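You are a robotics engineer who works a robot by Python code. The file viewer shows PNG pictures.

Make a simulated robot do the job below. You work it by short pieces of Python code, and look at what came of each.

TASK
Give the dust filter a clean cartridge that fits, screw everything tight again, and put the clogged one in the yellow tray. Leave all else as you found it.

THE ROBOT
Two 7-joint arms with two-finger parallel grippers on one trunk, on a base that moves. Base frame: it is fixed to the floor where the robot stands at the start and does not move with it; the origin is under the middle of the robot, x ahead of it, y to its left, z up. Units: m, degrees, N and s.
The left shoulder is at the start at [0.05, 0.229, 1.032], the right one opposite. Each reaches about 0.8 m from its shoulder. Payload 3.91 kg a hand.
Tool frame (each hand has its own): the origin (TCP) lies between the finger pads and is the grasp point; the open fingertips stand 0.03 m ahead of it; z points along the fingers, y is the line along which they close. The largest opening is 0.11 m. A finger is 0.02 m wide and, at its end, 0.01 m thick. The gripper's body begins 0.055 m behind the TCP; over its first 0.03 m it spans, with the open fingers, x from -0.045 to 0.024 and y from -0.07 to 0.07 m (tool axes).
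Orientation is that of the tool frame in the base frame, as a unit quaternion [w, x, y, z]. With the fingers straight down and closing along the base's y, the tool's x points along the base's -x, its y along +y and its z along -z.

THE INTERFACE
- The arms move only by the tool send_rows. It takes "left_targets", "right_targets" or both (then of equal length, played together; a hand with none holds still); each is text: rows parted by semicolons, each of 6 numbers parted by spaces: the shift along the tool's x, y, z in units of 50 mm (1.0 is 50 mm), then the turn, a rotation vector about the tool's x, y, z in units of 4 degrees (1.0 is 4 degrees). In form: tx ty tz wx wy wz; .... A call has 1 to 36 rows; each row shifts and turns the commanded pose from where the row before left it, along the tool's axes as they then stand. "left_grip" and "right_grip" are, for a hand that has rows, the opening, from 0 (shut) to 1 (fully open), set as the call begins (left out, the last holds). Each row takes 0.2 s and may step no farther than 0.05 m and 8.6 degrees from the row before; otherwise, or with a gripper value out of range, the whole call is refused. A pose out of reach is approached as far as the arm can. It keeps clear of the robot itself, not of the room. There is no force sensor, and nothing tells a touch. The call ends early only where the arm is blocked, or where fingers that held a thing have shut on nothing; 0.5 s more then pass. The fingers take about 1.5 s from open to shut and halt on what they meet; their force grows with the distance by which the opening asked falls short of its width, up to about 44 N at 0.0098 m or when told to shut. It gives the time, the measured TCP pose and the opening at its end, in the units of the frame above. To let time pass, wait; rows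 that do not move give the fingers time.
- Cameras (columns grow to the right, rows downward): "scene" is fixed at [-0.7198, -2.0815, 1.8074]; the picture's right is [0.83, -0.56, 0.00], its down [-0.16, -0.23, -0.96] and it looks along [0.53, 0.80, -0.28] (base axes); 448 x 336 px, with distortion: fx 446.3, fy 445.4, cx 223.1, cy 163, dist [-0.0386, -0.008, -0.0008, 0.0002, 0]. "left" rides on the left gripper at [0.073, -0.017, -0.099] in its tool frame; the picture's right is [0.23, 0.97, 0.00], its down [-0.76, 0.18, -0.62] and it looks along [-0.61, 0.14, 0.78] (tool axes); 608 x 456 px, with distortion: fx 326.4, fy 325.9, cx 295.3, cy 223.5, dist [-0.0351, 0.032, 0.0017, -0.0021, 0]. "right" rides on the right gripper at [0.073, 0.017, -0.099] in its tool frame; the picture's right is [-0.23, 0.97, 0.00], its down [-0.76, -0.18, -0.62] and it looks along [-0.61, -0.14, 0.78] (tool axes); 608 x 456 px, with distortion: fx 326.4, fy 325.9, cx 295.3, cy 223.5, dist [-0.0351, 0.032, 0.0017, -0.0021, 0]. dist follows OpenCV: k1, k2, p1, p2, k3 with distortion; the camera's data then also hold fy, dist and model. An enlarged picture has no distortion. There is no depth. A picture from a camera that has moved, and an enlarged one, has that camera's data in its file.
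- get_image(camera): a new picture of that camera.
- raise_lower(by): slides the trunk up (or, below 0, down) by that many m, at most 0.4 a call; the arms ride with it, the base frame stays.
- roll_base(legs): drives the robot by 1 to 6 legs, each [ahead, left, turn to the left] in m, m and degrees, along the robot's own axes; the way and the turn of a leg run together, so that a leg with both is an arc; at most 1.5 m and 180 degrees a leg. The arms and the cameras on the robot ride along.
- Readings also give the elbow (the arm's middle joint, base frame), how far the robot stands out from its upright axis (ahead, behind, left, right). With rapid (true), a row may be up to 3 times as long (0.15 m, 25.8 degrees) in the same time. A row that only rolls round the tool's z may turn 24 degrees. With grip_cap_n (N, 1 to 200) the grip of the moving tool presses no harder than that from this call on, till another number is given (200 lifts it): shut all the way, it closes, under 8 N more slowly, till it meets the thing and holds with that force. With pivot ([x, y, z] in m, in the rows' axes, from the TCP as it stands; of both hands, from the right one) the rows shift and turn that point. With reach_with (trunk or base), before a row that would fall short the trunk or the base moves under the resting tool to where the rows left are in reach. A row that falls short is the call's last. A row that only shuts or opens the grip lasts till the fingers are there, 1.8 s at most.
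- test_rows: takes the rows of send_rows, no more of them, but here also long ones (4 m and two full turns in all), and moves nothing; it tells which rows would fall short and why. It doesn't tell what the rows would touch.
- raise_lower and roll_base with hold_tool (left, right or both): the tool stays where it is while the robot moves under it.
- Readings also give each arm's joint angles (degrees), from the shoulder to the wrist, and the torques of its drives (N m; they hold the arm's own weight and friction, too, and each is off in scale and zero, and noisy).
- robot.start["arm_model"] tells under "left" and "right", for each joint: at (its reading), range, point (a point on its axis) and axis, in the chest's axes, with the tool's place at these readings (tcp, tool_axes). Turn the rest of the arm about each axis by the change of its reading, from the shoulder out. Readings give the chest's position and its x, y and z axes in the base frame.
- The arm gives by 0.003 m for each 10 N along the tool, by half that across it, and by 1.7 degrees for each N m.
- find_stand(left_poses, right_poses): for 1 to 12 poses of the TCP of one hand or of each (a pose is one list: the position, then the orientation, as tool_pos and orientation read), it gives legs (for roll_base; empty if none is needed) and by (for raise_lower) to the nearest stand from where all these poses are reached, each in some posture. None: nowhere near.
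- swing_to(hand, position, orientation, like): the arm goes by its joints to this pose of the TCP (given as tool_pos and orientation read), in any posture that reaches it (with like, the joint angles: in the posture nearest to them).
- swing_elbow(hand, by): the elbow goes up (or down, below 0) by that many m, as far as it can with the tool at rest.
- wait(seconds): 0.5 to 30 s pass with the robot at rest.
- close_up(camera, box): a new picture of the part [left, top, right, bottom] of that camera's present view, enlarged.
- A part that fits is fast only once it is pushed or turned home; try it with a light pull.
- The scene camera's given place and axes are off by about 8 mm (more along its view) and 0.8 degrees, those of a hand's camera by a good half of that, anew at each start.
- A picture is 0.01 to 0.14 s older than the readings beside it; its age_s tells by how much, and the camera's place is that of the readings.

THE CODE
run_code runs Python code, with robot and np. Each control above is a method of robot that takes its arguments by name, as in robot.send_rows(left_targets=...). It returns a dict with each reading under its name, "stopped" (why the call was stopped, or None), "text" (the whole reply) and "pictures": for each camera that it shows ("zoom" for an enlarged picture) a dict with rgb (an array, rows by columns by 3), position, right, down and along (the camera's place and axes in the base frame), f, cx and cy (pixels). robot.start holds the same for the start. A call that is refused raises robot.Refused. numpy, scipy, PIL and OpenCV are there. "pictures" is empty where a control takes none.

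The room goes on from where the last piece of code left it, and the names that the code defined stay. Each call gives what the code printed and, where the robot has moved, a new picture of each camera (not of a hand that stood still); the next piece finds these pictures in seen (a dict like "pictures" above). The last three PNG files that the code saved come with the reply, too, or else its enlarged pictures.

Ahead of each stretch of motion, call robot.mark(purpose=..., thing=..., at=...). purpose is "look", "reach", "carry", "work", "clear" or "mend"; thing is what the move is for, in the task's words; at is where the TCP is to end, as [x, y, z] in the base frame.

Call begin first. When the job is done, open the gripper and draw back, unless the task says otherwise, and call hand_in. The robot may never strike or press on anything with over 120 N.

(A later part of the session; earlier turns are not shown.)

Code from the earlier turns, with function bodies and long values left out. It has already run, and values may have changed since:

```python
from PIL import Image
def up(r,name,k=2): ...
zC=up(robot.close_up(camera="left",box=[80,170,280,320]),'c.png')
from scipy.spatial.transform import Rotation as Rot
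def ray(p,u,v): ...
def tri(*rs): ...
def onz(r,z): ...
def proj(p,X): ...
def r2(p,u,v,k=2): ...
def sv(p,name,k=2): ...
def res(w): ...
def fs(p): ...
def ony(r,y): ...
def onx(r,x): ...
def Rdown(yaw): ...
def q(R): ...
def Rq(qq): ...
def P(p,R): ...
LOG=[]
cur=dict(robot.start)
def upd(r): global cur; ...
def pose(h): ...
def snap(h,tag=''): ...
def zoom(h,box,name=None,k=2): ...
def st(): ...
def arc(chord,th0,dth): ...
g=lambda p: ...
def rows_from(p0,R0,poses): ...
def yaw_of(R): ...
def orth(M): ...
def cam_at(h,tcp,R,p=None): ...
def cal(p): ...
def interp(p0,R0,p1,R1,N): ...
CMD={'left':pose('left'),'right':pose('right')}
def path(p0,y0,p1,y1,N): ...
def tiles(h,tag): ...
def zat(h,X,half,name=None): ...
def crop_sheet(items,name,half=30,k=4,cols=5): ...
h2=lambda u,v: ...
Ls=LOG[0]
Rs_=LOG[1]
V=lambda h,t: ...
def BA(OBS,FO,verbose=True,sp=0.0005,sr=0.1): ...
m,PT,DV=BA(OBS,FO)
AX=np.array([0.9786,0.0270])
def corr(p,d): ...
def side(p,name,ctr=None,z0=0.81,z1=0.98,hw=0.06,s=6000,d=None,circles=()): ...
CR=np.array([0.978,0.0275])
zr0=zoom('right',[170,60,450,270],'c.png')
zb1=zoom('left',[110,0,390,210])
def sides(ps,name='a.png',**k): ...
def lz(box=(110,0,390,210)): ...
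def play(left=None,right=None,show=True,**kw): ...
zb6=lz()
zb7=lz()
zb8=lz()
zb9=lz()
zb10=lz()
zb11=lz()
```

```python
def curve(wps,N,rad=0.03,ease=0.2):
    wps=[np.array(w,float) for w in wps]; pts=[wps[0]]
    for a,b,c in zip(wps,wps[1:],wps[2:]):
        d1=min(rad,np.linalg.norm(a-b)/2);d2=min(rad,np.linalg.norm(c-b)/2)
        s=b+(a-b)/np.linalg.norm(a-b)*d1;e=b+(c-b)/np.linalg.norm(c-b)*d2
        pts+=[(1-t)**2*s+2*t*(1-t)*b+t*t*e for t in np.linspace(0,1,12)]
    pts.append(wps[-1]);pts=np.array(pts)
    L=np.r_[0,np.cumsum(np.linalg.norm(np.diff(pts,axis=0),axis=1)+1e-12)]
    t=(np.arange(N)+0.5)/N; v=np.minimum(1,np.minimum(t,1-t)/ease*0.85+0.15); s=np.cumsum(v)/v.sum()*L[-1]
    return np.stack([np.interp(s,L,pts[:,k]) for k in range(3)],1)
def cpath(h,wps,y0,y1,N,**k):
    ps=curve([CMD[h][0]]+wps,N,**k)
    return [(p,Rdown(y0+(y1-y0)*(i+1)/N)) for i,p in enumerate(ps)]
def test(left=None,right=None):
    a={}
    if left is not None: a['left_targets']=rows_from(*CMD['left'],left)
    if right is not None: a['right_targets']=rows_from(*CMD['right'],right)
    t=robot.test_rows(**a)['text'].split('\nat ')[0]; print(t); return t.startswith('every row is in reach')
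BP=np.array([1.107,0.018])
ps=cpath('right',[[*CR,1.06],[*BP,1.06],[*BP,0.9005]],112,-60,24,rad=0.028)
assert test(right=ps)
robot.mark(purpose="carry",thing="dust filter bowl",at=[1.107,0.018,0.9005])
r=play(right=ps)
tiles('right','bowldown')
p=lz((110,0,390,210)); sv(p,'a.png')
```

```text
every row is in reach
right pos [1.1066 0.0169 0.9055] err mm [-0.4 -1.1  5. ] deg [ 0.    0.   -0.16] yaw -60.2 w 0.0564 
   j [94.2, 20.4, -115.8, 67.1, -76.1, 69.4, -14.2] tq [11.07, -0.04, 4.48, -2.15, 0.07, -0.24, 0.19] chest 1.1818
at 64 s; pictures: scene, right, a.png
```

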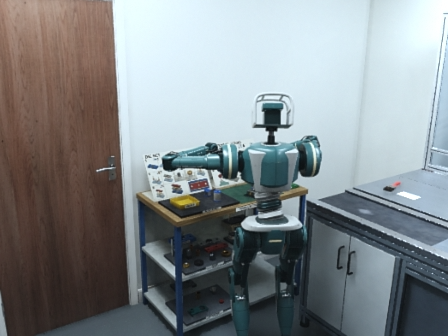

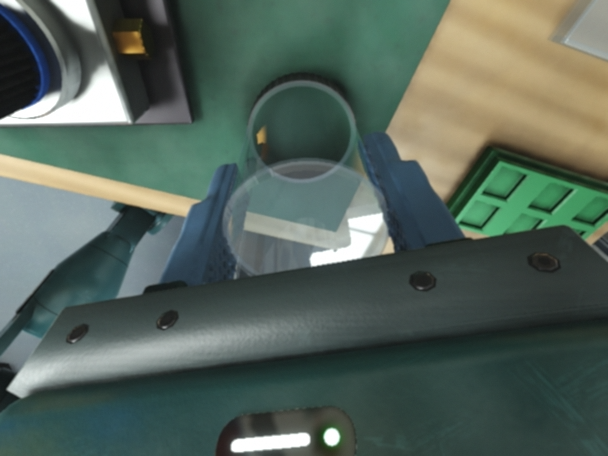

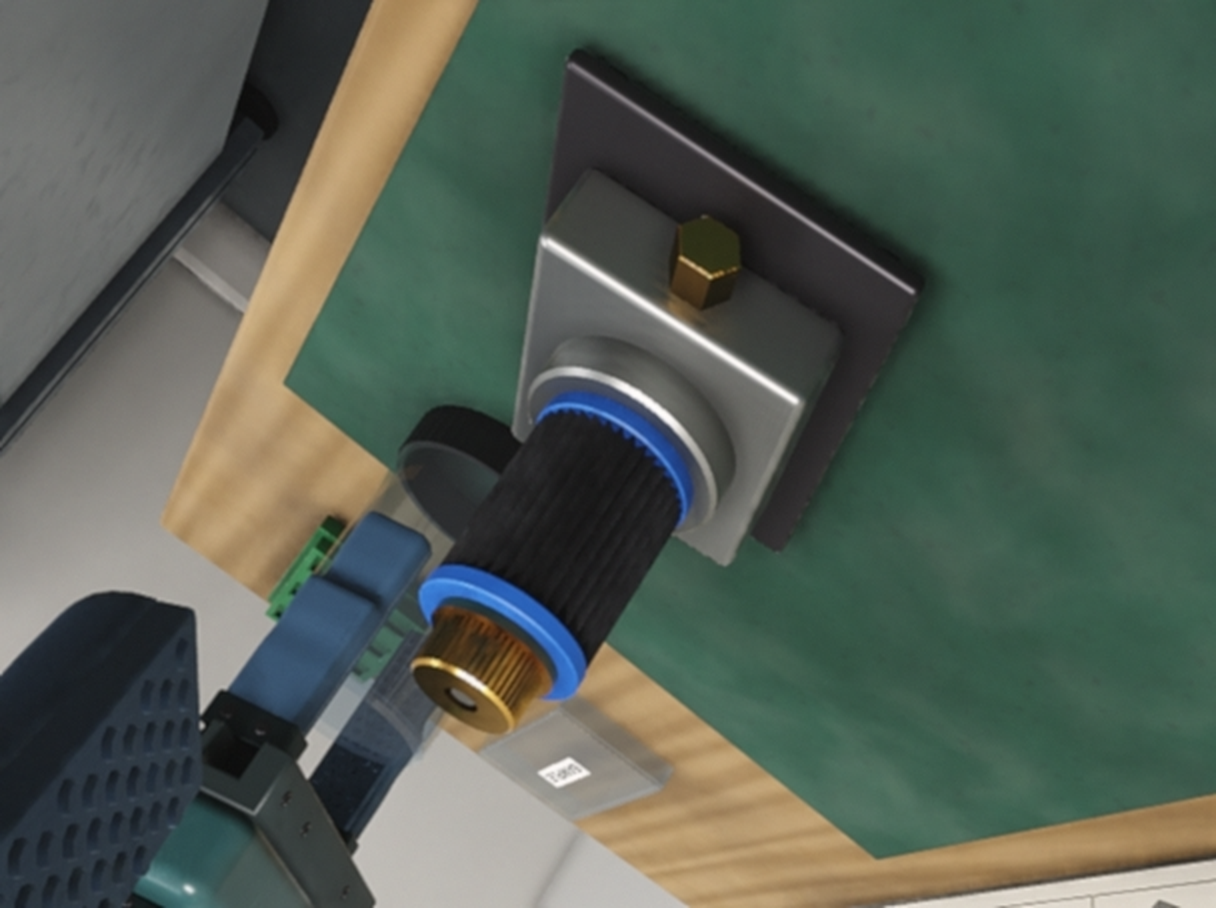

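```python
print(pose('right')[0],cur['right_joint torques'])
p=lz((170,70,272,146))
side(p,'a.png',ctr=[1.1072,0.0173],d=DV['Lwait'],z0=0.79,z1=0.90,hw=0.05,s=8000,circles=[(0.8205,0.0295)])
zz=zoom('right',[160,40,400,220],'b.png')
c=cal(zz)
print(proj(c,[PT['pFR'],PT['mFR']])*2+0.5, proj(cal(V('right','bowldown')),[PT['pFR'],PT['mFR']]))
```

```text
[1.1066 0.0169 0.9055] [11.07, -0.04, 4.48, -2.15, 0.07, -0.24, 0.19]
[[169.468  412.7648]
 [888.9311 958.2348]] [[192.4364 120.9816]
 [336.6957 229.8773]]
at 64 s; pictures: a.png, b.png
```

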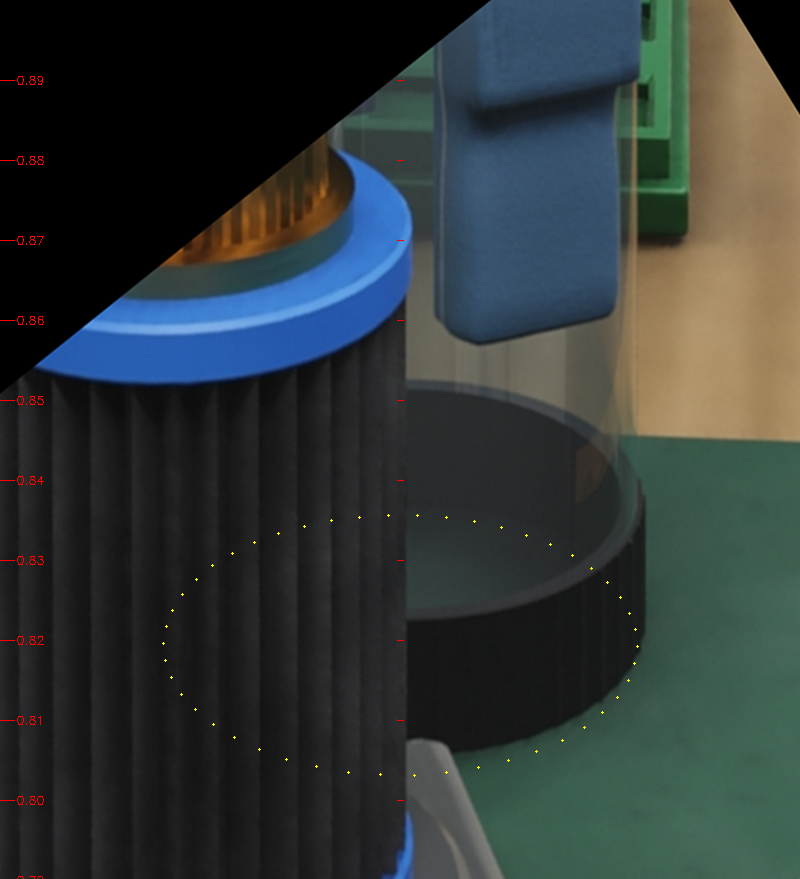

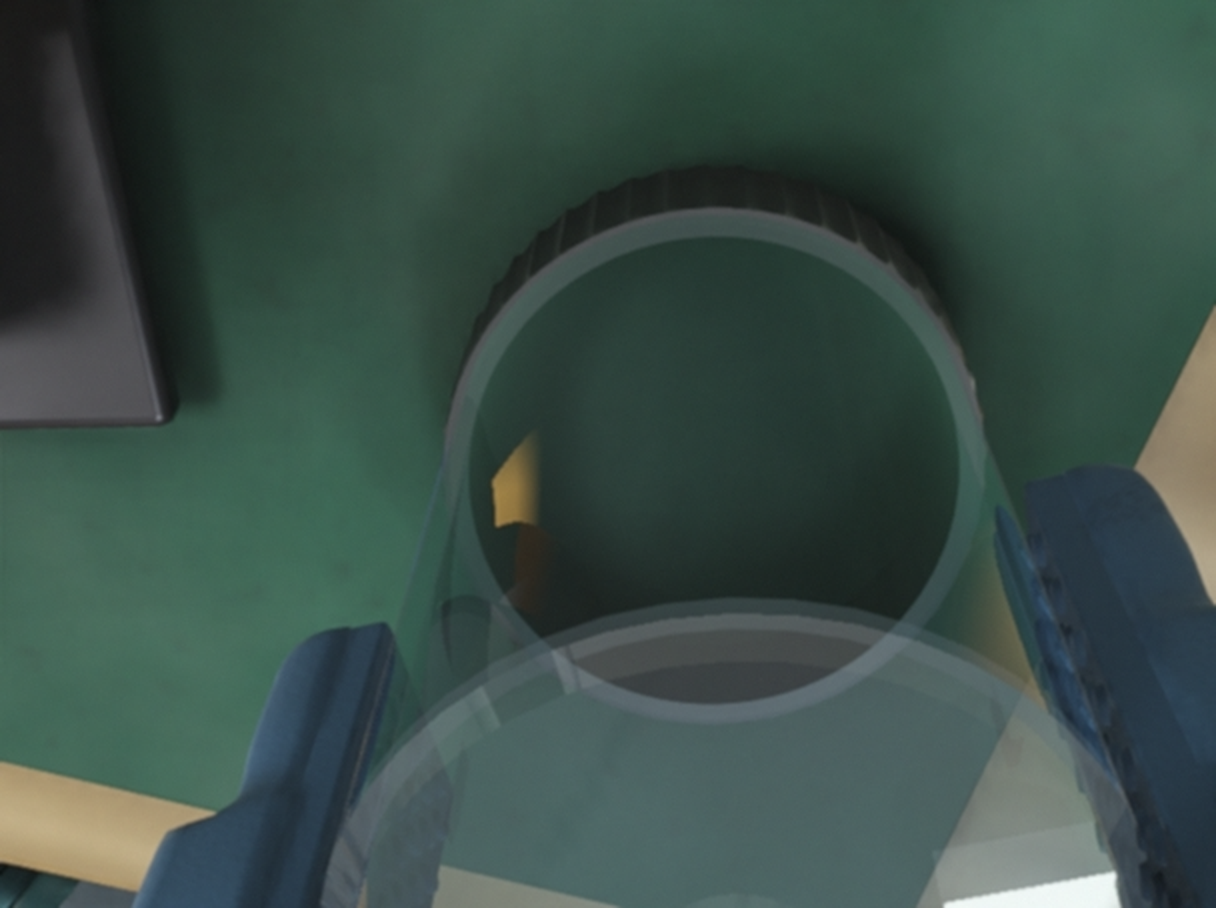

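```python
robot.mark(purpose="clear",thing="dust filter bowl",at=[1.107,0.018,0.9005])
r=play(right=[CMD['right']],right_grip=0.70)
pb=lz((170,70,272,146))
refN=lz((170,110,272,186)); refC=lz((200,50,302,126))
robot.mark(purpose="reach",thing="cartridge nut",at=[0.978,0.0275,0.963])
ps=cpath('right',[[*BP,1.0],[*CR,1.0],[*CR,0.9630]],-60,-226,20,rad=0.03)
r=play(right=ps)
zn0=lz((150,100,300,212))
side(zn0,'a.png',d=DV['Lwait'],z0=0.89,z1=0.98,hw=0.06,s=9000)
zn=zoom('right',[200,90,410,247],'b.png')
print(proj(cal(zn),PT['hole'])*2+.5)
side(pb,'c.png',ctr=[1.1072,0.0173],d=DV['Lwait'],z0=0.79,z1=0.90,hw=0.05,s=8000,circles=[(0.8205,0.0295)]);
```

```text
right pos [1.1073 0.0158 0.9021] err mm [ 0.3 -2.2  1.6] deg [-0.04  0.16 -0.26] yaw -60.3 w 0.0773 
   j [94.1, 20.4, -115.9, 67.3, -76.3, 69.2, -13.9] tq [12.37, -0.58, 5.51, -2.55, -0.01, -0.01, 0.05] chest 1.1817
right pos [0.9773 0.0264 0.9624] err mm [-0.7 -1.1 -0.6] deg [ 0.26  0.02 -0.41] yaw 133.6 w 0.0773 
   j [111.6, 3.5, -130.2, 74.9, -55.0, 62.1, 163.3] tq [11.39, 0.56, 4.08, -3.85, -0.02, -0.06, 0.07] chest 1.1813
[[577.3868 525.7458]]
at 69 s; pictures: scene, right, a.png, b.png, c.png
```

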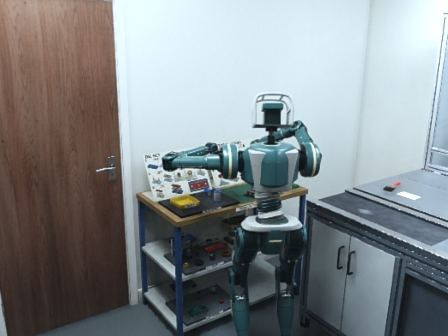

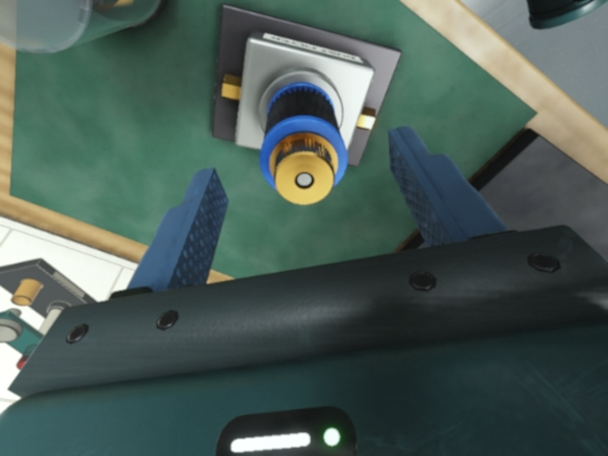

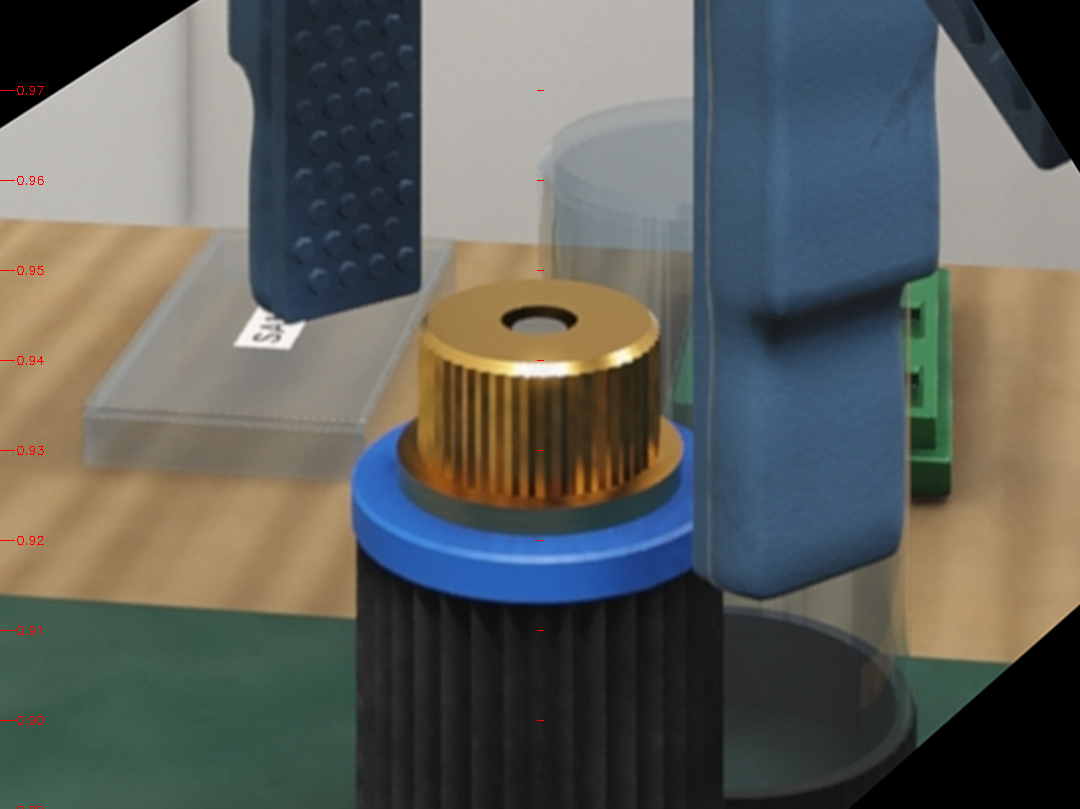

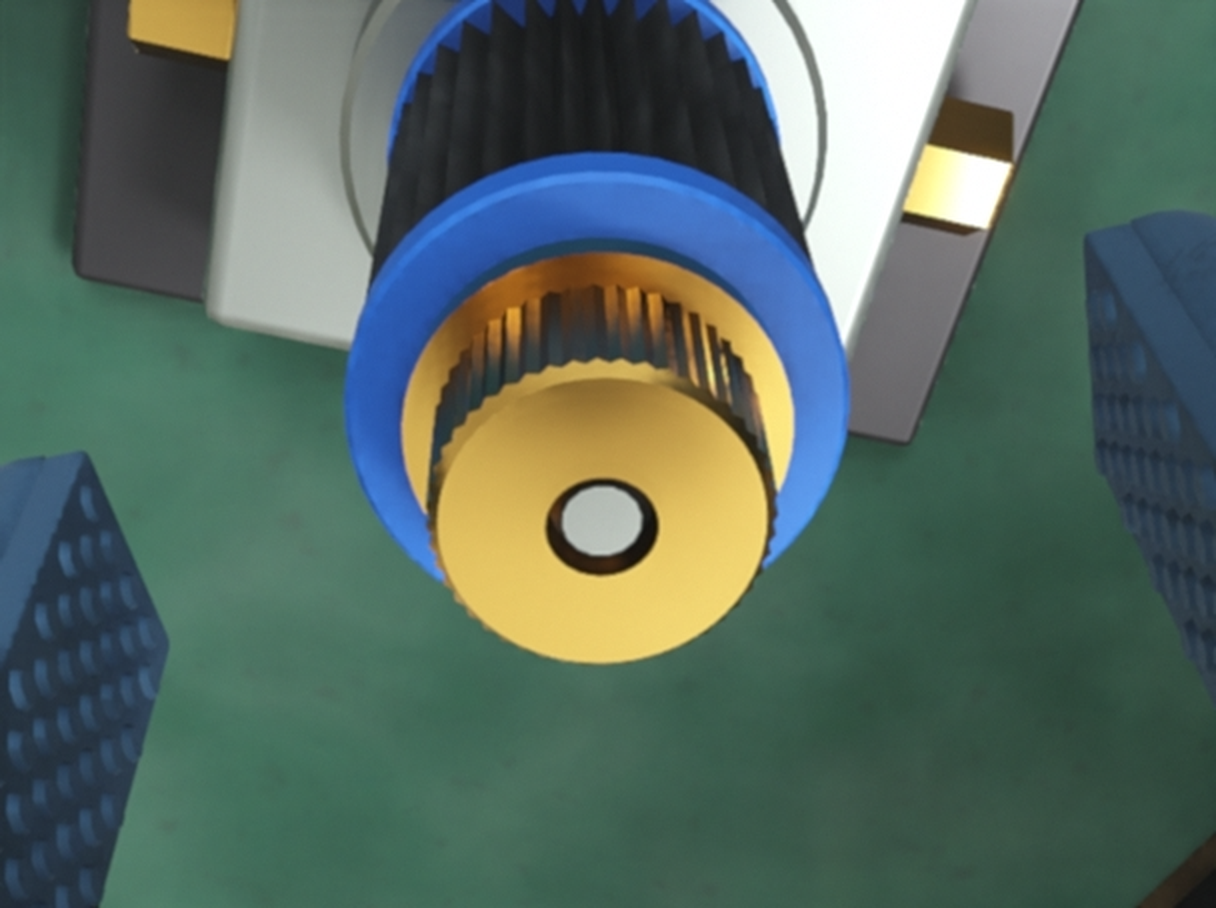

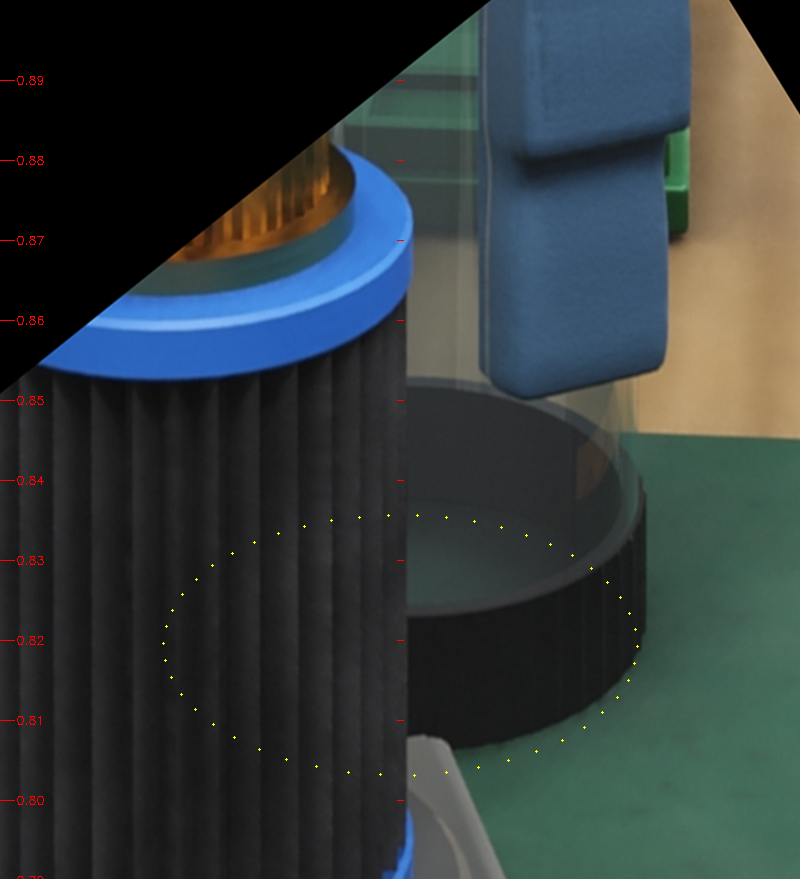

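```python
def tool_ray(p,u,v):
    return ray(cam_at(p['hand'],np.zeros(3),np.eye(3),p),u,v)
e=onz(tool_ray(zn,*h2(602,527)),0.0192); print('nut in tool',e)
print('bowl stage: nut in tool',onz(tool_ray(zr0,*h2(589,682)),0.9357-0.9435))
assert np.linalg.norm(e[:2])<0.0012
r=play(right=[CMD['right']],right_grip=0.0)
NB=(150,100,300,212)
zn1=lz(NB); zq1=zoom('right',[250,125,360,207])
robot.mark(purpose="work",thing="cartridge nut",at=[0.978,0.0275,0.966])
r=play(right=path(CMD['right'][0],-226,[*CR,0.9662],82,36))
zn2=lz(NB); zq2=zoom('right',[250,125,360,207])
def nsides(ps): sides(ps,z0=0.90,z1=0.97,hw=0.03,s=9000)
nsides([zn0,zn1,zn2])
Image.fromarray(np.hstack([zq1['rgb'],zq2['rgb']])).save('b.png')
```

```text
nut in tool [-0.0002  0.0004  0.0192]
bowl stage: nut in tool [ 0.0007  0.0006 -0.0078]
right pos [0.9771 0.0262 0.9623] err mm [-0.9 -1.3 -0.7] deg [ 0.15  0.06 -0.52] yaw 133.5 w 0.0245 
   j [111.6, 3.5, -130.1, 74.9, -55.0, 62.2, 163.4] tq [11.93, 0.79, 3.88, -3.98, -0.21, -0.14, 0.03] chest 1.1813
right pos [0.9781 0.0261 0.9644] err mm [ 0.1 -1.4 -1.8] deg [-0.09 -0.08  0.05] yaw 82.0 w 0.024 
   j [96.1, 11.5, -104.2, 74.9, -80.6, 79.1, -137.9] tq [15.04, 0.59, 10.36, -3.13, -0.29, -0.1, 0.02] chest 1.1811
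at 78 s; pictures: scene, right, a.png, b.png
```

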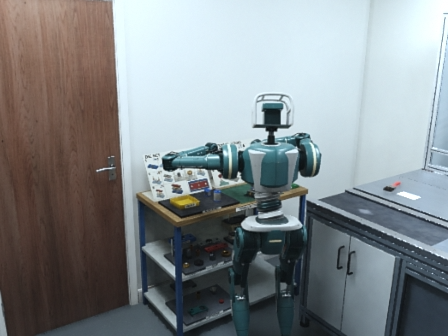

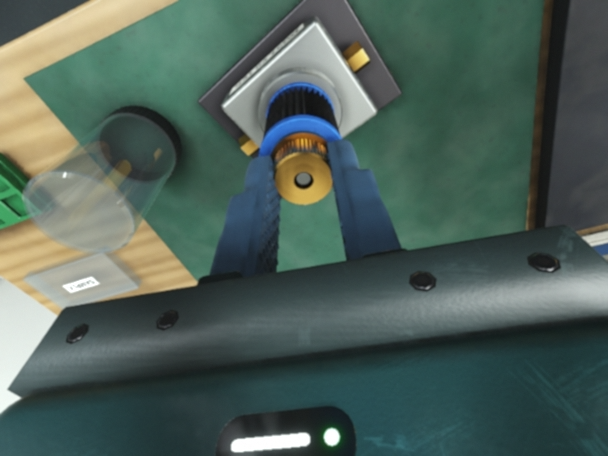

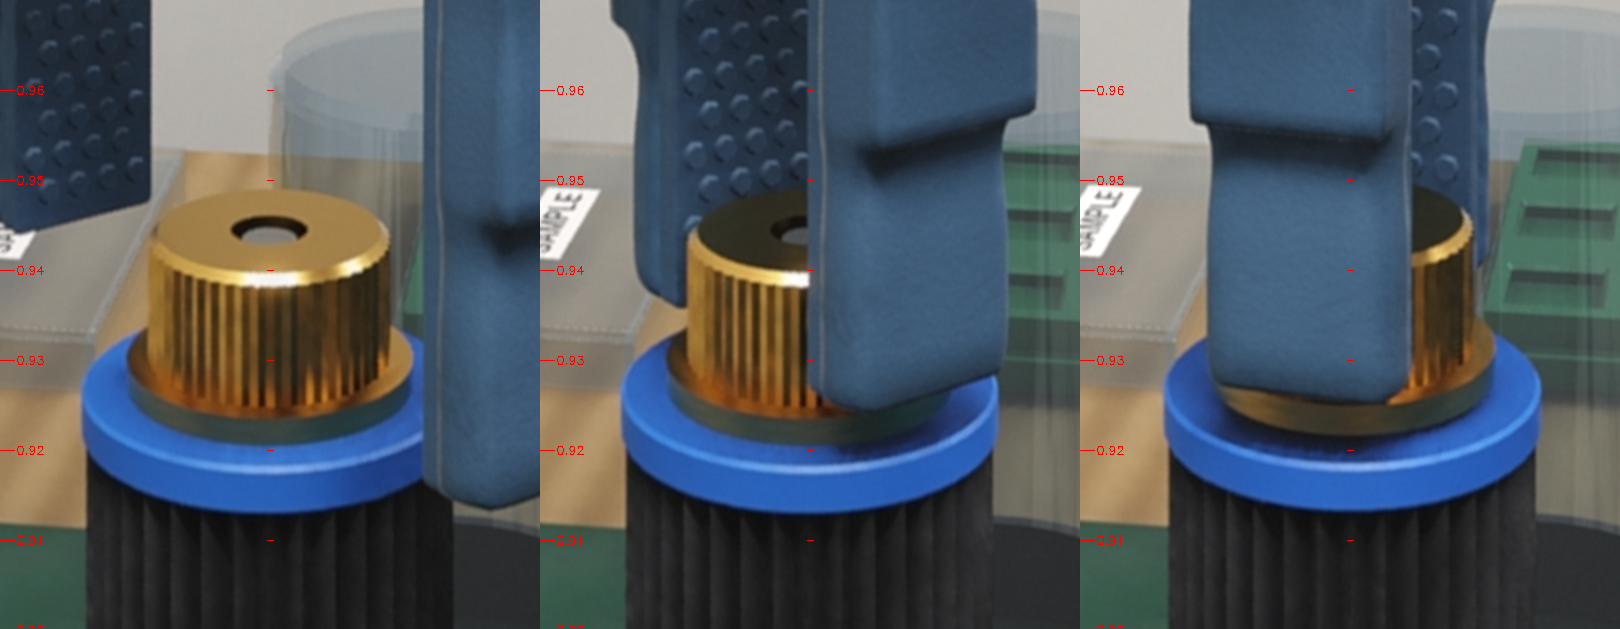

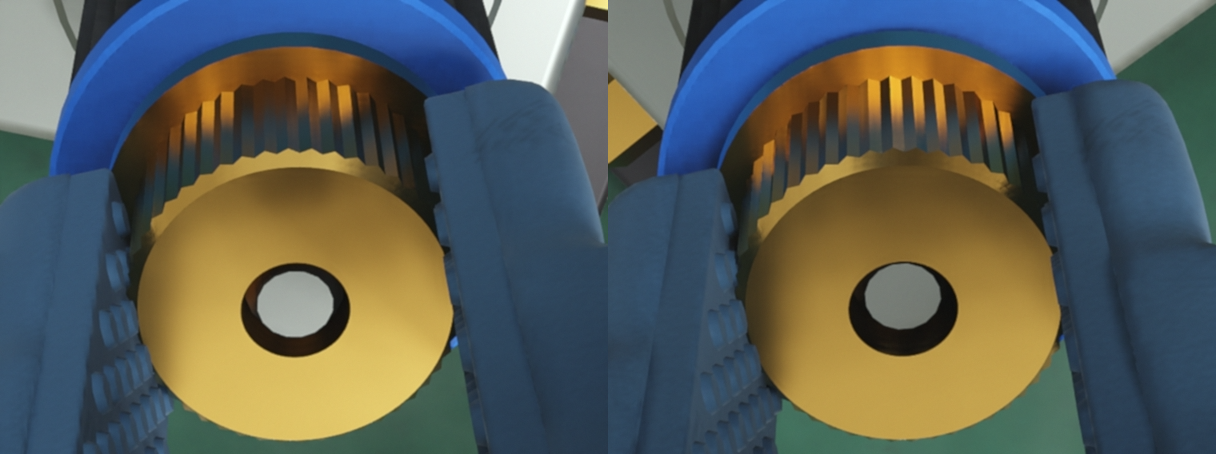

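```python
def stroke(y0,y1,z1,step=16,nz=3):
    p0=CMD['right'][0]; sg=np.sign(y1-y0); p1=np.array([p0[0],p0[1],z1])
    ps=path(p0,y0,p1,y0+sg*8*nz,nz); ya=y0+sg*8*nz
    return ps+path(p1,ya,p1,y1,int(np.ceil(abs(y1-ya)/step)))
def regrip(y0,y1,z,op,minw):
    play(right=path(CMD['right'][0],y0,[*CR,z],y0,2),right_grip=op)
    assert cur['right_width']>minw
    play(right=path(CMD['right'][0],y0,CMD['right'][0],y1,int(np.ceil(abs(y1-y0)/23.9))))
    play(right=[CMD['right']],right_grip=0.0)
regrip(82,-224,0.9642,0.38,0.035)
zn3=lz(NB); zq3=zoom('right',[250,125,360,207])
r=play(right=stroke(-224,110,0.9672))
zn4=lz(NB); zq4=zoom('right',[250,125,360,207])
nsides([zn2,zn3,zn4])
Image.fromarray(np.hstack([zq3['rgb'],zq4['rgb']])).save('b.png')
```

```text
right pos [0.9776 0.0263 0.9668] err mm [-0.4 -1.2  2.6] deg [-0.09 -0.08  0.13] yaw 82.1 w 0.0423 
   j [96.1, 11.4, -104.1, 74.6, -80.5, 79.3, -138.2] tq [11.66, -0.43, 6.02, -2.21, -0.06, -0.08, 0.05] chest 1.1811
right pos [0.9776 0.0258 0.9669] err mm [-0.4 -1.7  2.7] deg [ 0.47 -0.07 -0.16] yaw 135.8 w 0.0423 
   j [111.5, 4.0, -129.1, 75.2, -56.2, 62.7, 161.7] tq [11.61, 0.65, 4.27, -3.62, -0.03, 0.06, 0.1] chest 1.1812
right pos [0.9777 0.0258 0.9668] err mm [-0.3 -1.7  2.6] deg [-0.02  0.26 -0.16] yaw 135.8 w 0.0255 
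   j [111.2, 4.0, -128.9, 74.7, -55.9, 63.2, 161.3] tq [11.74, 0.52, 4.15, -3.94, -0.03, 0.1, 0.06] chest 1.1811
right pos [0.9779 0.0279 0.9669] err mm [-0.1  0.4 -0.3] deg [-0.09  0.07  0.2 ] yaw 110.2 w 0.025 
   j [95.1, 11.7, -102.2, 74.8, -82.1, 80.7, -165.9] tq [13.97, 0.52, 8.67, -2.49, -0.19, -0.12, 0.09] chest 1.1811
at 88 s; pictures: scene, right, a.png, b.png
```

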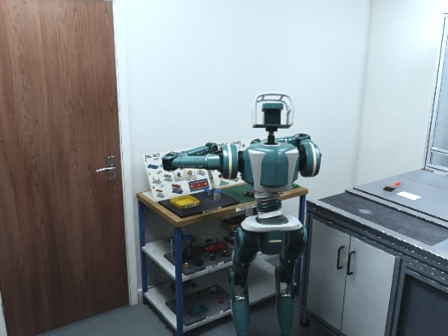

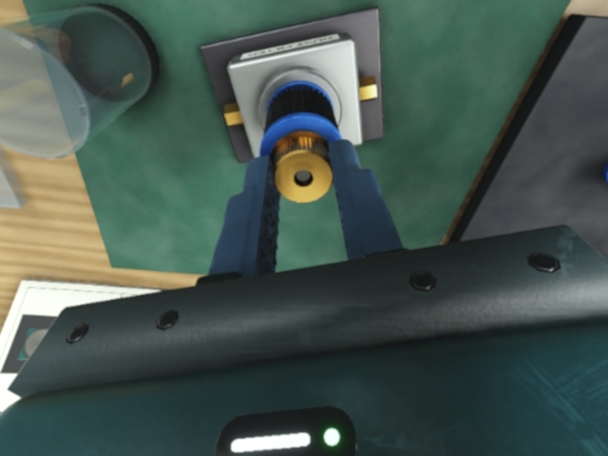

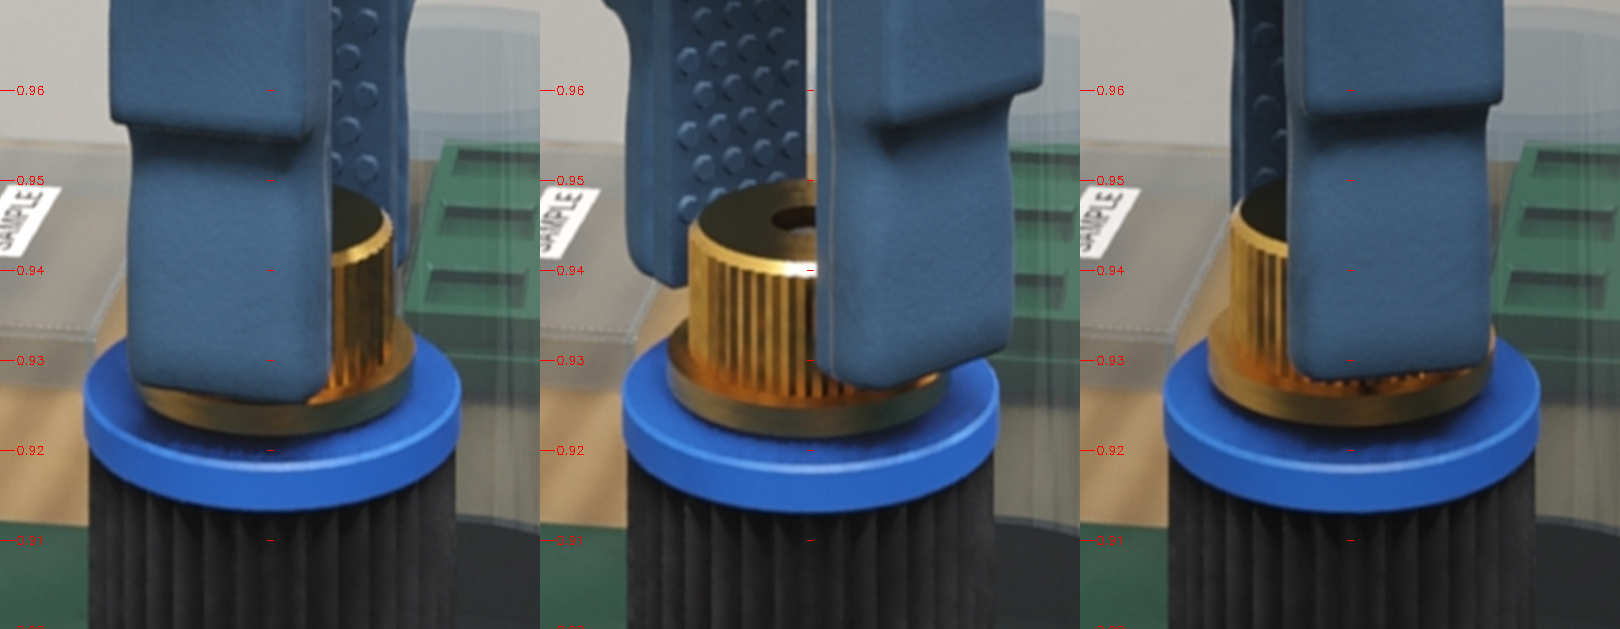

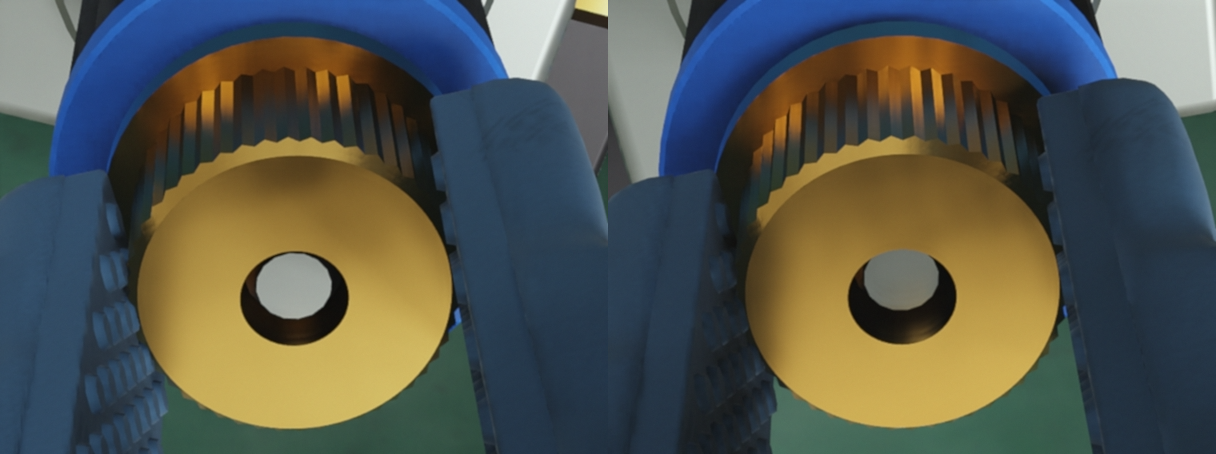

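```python
regrip(110,-224,0.9650,0.38,0.035)
zn5=lz(NB); zq5=zoom('right',[250,125,360,207])
r=play(right=stroke(-224,110,0.9686))
zn6=lz(NB); zq6=zoom('right',[250,125,360,207])
nsides([zn4,zn5,zn6])
Image.fromarray(np.hstack([zq5['rgb'],zq6['rgb']])).save('b.png')
```

```text
right pos [0.9777 0.0278 0.9669] err mm [-0.3  0.3  1.9] deg [-0.09  0.07  0.2 ] yaw 110.2 w 0.042 
   j [95.1, 11.7, -102.2, 74.8, -82.1, 80.7, -165.8] tq [11.75, -0.28, 5.94, -1.57, -0.09, -0.09, 0.13] chest 1.1811
right pos [0.9774 0.0263 0.9664] err mm [-0.6 -1.2  1.4] deg [ 0.11 -0.04 -0.31] yaw 135.7 w 0.042 
   j [110.5, 4.6, -127.4, 75.0, -57.9, 64.0, 162.5] tq [11.78, 0.26, 4.27, -3.64, -0.01, -0.06, 0.11] chest 1.1807
right pos [0.9774 0.0266 0.9664] err mm [-0.6 -0.9  1.4] deg [ 0.    0.   -0.16] yaw 135.8 w 0.0254 
   j [110.5, 4.6, -127.4, 74.9, -57.9, 64.0, 162.3] tq [11.62, 0.65, 4.59, -3.35, 0.05, 0.0, 0.08] chest 1.1807
right pos [0.977  0.0258 0.9686] err mm [-1.  -1.7  0. ] deg [ 0.   0.  -0.3] yaw 109.7 w 0.0242 
   j [95.1, 11.8, -102.1, 74.8, -82.1, 80.7, -165.6] tq [14.22, 0.47, 9.03, -2.52, -0.25, -0.17, 0.01] chest 1.1815
at 97 s; pictures: scene, a.png, b.png
```

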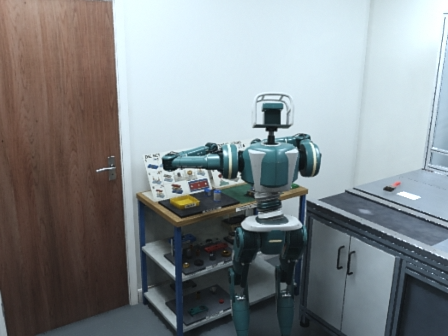

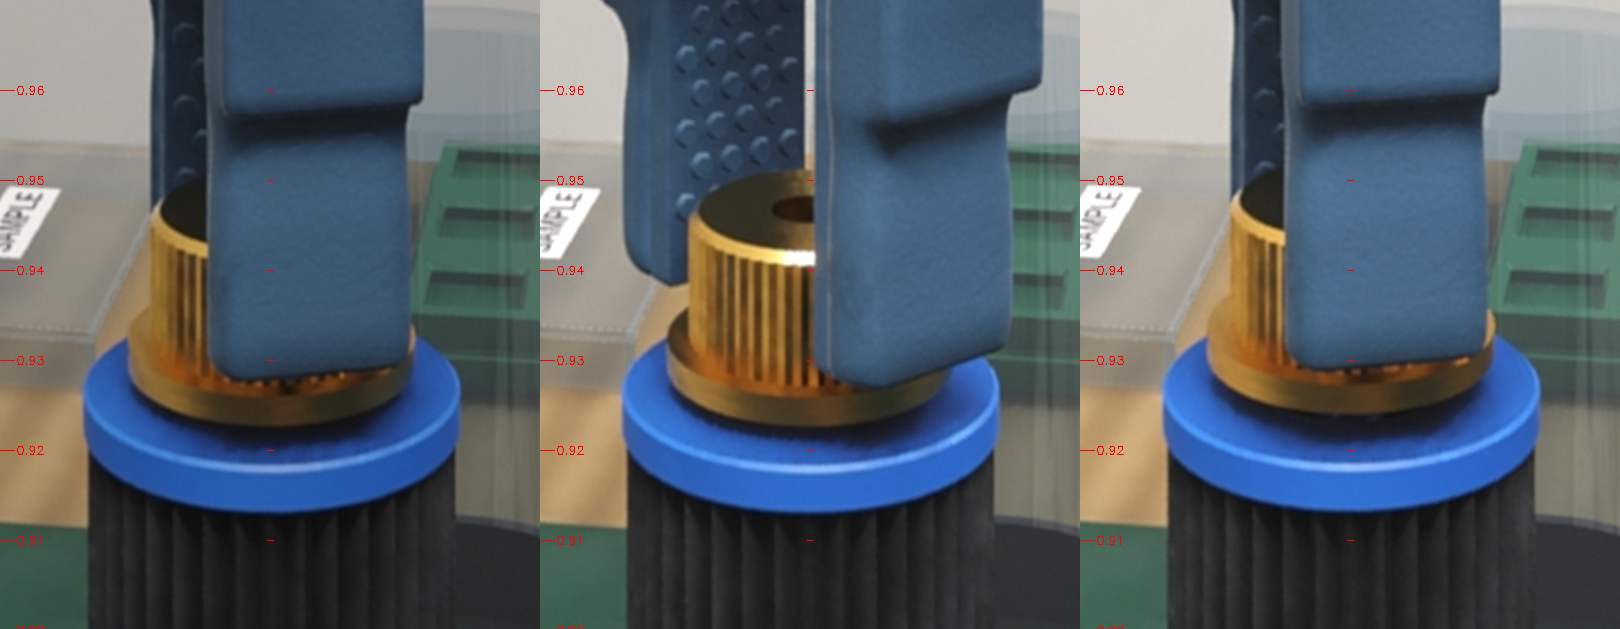

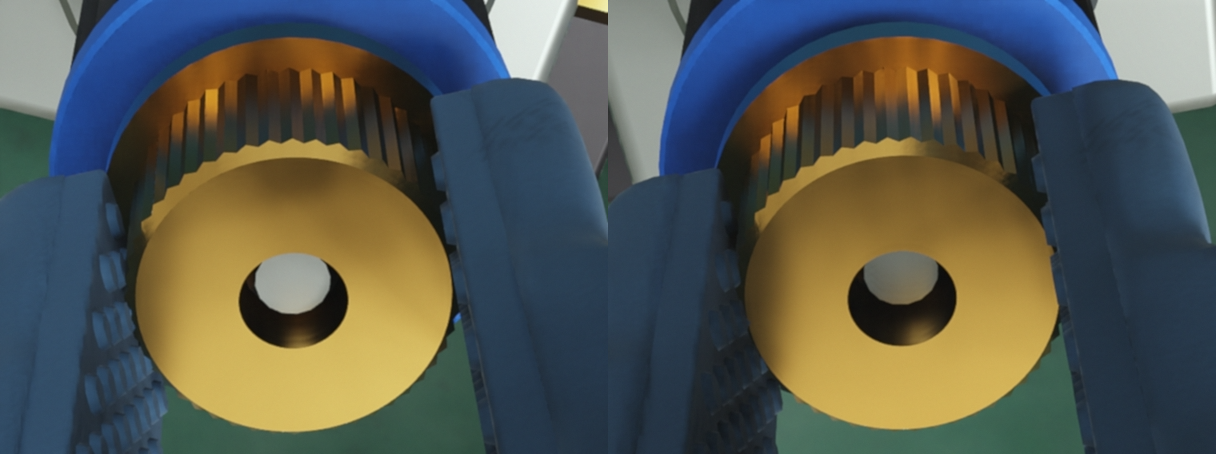

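```python
nut_turn=976; zg=0.9650; pics=[zn6]
for k in range(2):
    zg+=0.0011
    regrip(110,-224,zg,0.38,0.035)
    zqa=zoom('right',[250,125,360,207])
    r=play(right=stroke(-224,110,zg+0.0038)); nut_turn+=334
    pics.append(lz(NB)); zqb=zoom('right',[250,125,360,207])
    tq=cur['right_joint torques']
    if tq[0]+tq[2]<20.3: print('free?'); break
print(nut_turn,zg)
nsides(pics)
Image.fromarray(np.hstack([zqa['rgb'],zqb['rgb']])).save('b.png')
```

```text
right pos [0.9766 0.0259 0.9684] err mm [-1.4 -1.6  2.3] deg [-0.03  0.16 -0.05] yaw 110.0 w 0.0423 
   j [95.0, 11.7, -102.1, 74.7, -82.1, 80.7, -165.8] tq [11.87, 0.05, 5.97, -1.68, -0.08, -0.07, 0.15] chest 1.1815
right pos [0.9771 0.0261 0.9686] err mm [-0.9 -1.4  2.5] deg [ 0.19  0.17 -0.41] yaw 135.6 w 0.0423 
   j [110.7, 4.7, -127.3, 74.9, -57.7, 64.2, 162.4] tq [11.85, 0.65, 4.12, -3.58, -0.03, 0.03, 0.09] chest 1.179
right pos [0.9771 0.0257 0.9684] err mm [-0.9 -1.8  2.3] deg [ 0.09  0.21 -0.31] yaw 135.7 w 0.0261 
   j [110.6, 4.8, -127.2, 74.9, -57.7, 64.2, 162.2] tq [11.69, 1.01, 4.52, -4.04, -0.17, -0.09, 0.04] chest 1.1791
right pos [0.9792 0.0257 0.9706] err mm [ 1.2 -1.8  0.7] deg [0.13 0.19 0.11] yaw 110.1 w 0.0261 
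   j [94.9, 12.0, -101.3, 75.0, -82.5, 81.2, -165.9] tq [12.0, -0.04, 6.64, -2.11, -0.02, 0.03, 0.15] chest 1.1817
free?
1310 0.9661
at 107 s; pictures: scene, right, a.png, b.png
```

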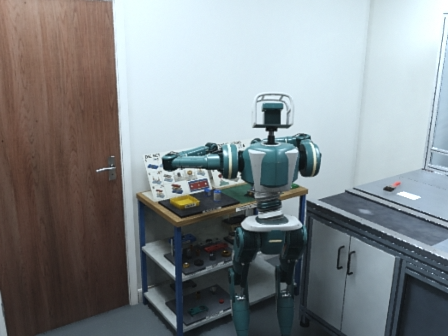

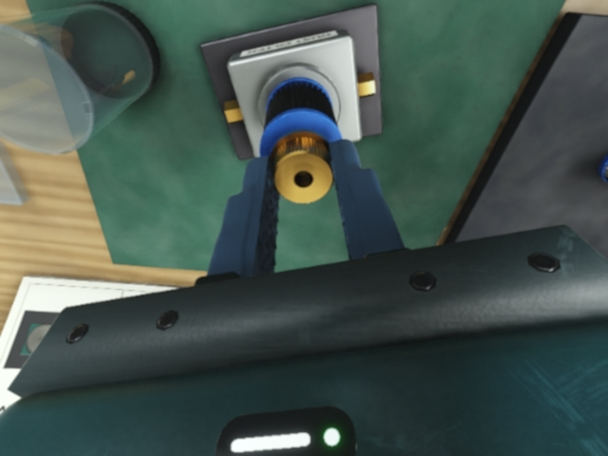

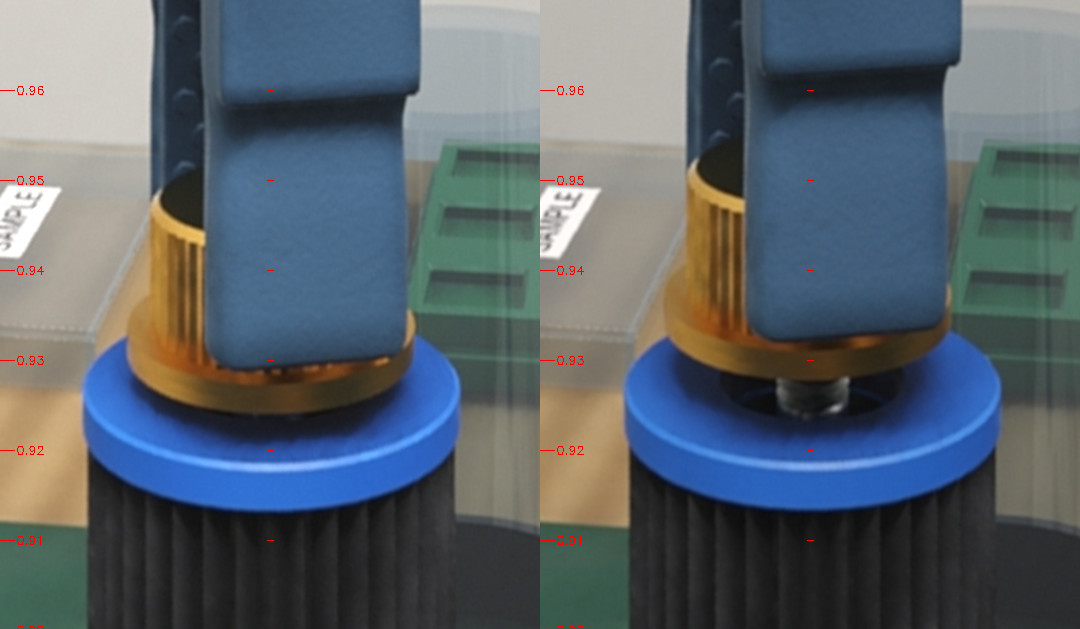

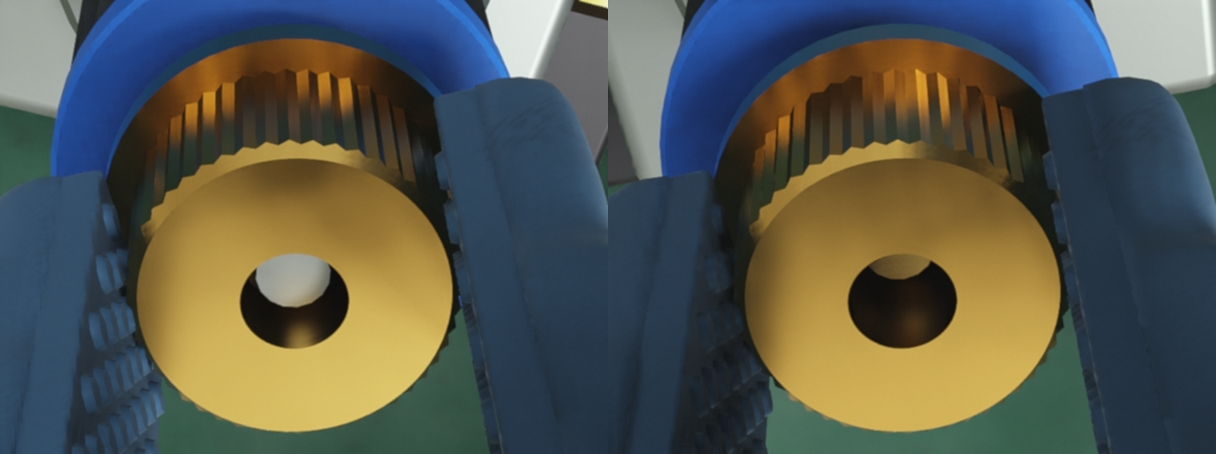

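```python
tiles('right','nutfree'); refNutR=zoom('right',[190,0,400,157]); refNutR2=zqb
def tilted(tcp,yaw,tilt,toward):
    d=np.append(np.array(toward)-np.array(tcp[:2]),0);d/=np.linalg.norm(d)
    return Rot.from_rotvec(np.cross([0,0,-1],d)*np.radians(tilt)).as_matrix()@Rdown(yaw)
def gpath(h,wps,R1,N,t0=0.0,t1=1.0,**k):
    p0,R0=CMD[h]; ps=curve([p0]+wps,N,**k); w=Rot.from_matrix(R0.T@R1).as_rotvec()
    return [(p,R0@Rot.from_rotvec(w*np.clip(((i+1)/N-t0)/(t1-t0),0,1)).as_matrix()) for i,p in enumerate(ps)]
for tcp,yaw,tilt in [([1.16,-0.06,1.04],75,25),([1.16,-0.06,1.04],60,30),([1.15,-0.08,1.04],80,30)]:
    R=tilted(tcp,yaw,tilt,AX); c=cam_at('right',tcp,R)
    print(tcp,yaw,tilt,c['position'],proj(c,[[*AX,z] for z in(0.86,0.95,1.02)]).round(0).tolist())
    test(right=gpath('right',[[*CR,1.03],tcp],R,14,t0=0.3))
CL=np.array([0.979,0.0262])
test(left=gpath('left',[[*CL,1.03],[*CL,0.917]],Rdown(80),18,t1=0.65,rad=0.04))
print('tray',[onz(r2(cal(Ls),u,v),0.864) for u,v in((183,212),(492,270))],onz(r2(cal(Rs_),1042,0),0.864))
print('tall',onz(r2(cal(zC),207,497),0.8936))
sv(LOG[2],'a.png');sv(LOG[3],'b.png')
```

```text
[1.16, -0.06, 1.04] 75 25 [ 1.168  -0.1438  1.1313] [[406.0, 56.0], [483.0, 76.0], [579.0, 100.0]]
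every row is in reach
[1.16, -0.06, 1.04] 60 30 [ 1.1614 -0.1382  1.1365] [[381.0, 30.0], [464.0, 25.0], [573.0, 17.0]]
every row is in reach
[1.15, -0.08, 1.04] 80 30 [ 1.1666 -0.1735  1.12  ] [[379.0, 73.0], [448.0, 105.0], [524.0, 140.0]]
every row is in reach
left hand would fall short: row 9, 10, 11, 12, 13 (row 9: the arm would meet the other arm; short by 0.02 m and 5.0 degrees; the last pose is in reach with the trunk moved by -0.35 m; with reach_with the robot looks for a place from which the rows are in reach)
tray [array([0.5681, 0.0285, 0.864 ]), array([0.5648, 0.1558, 0.864 ])] [0.4415 0.0237 0.864 ]
tall [0.7044 0.0443 0.8936]
at 107 s; pictures: scene, a.png, b.png
```

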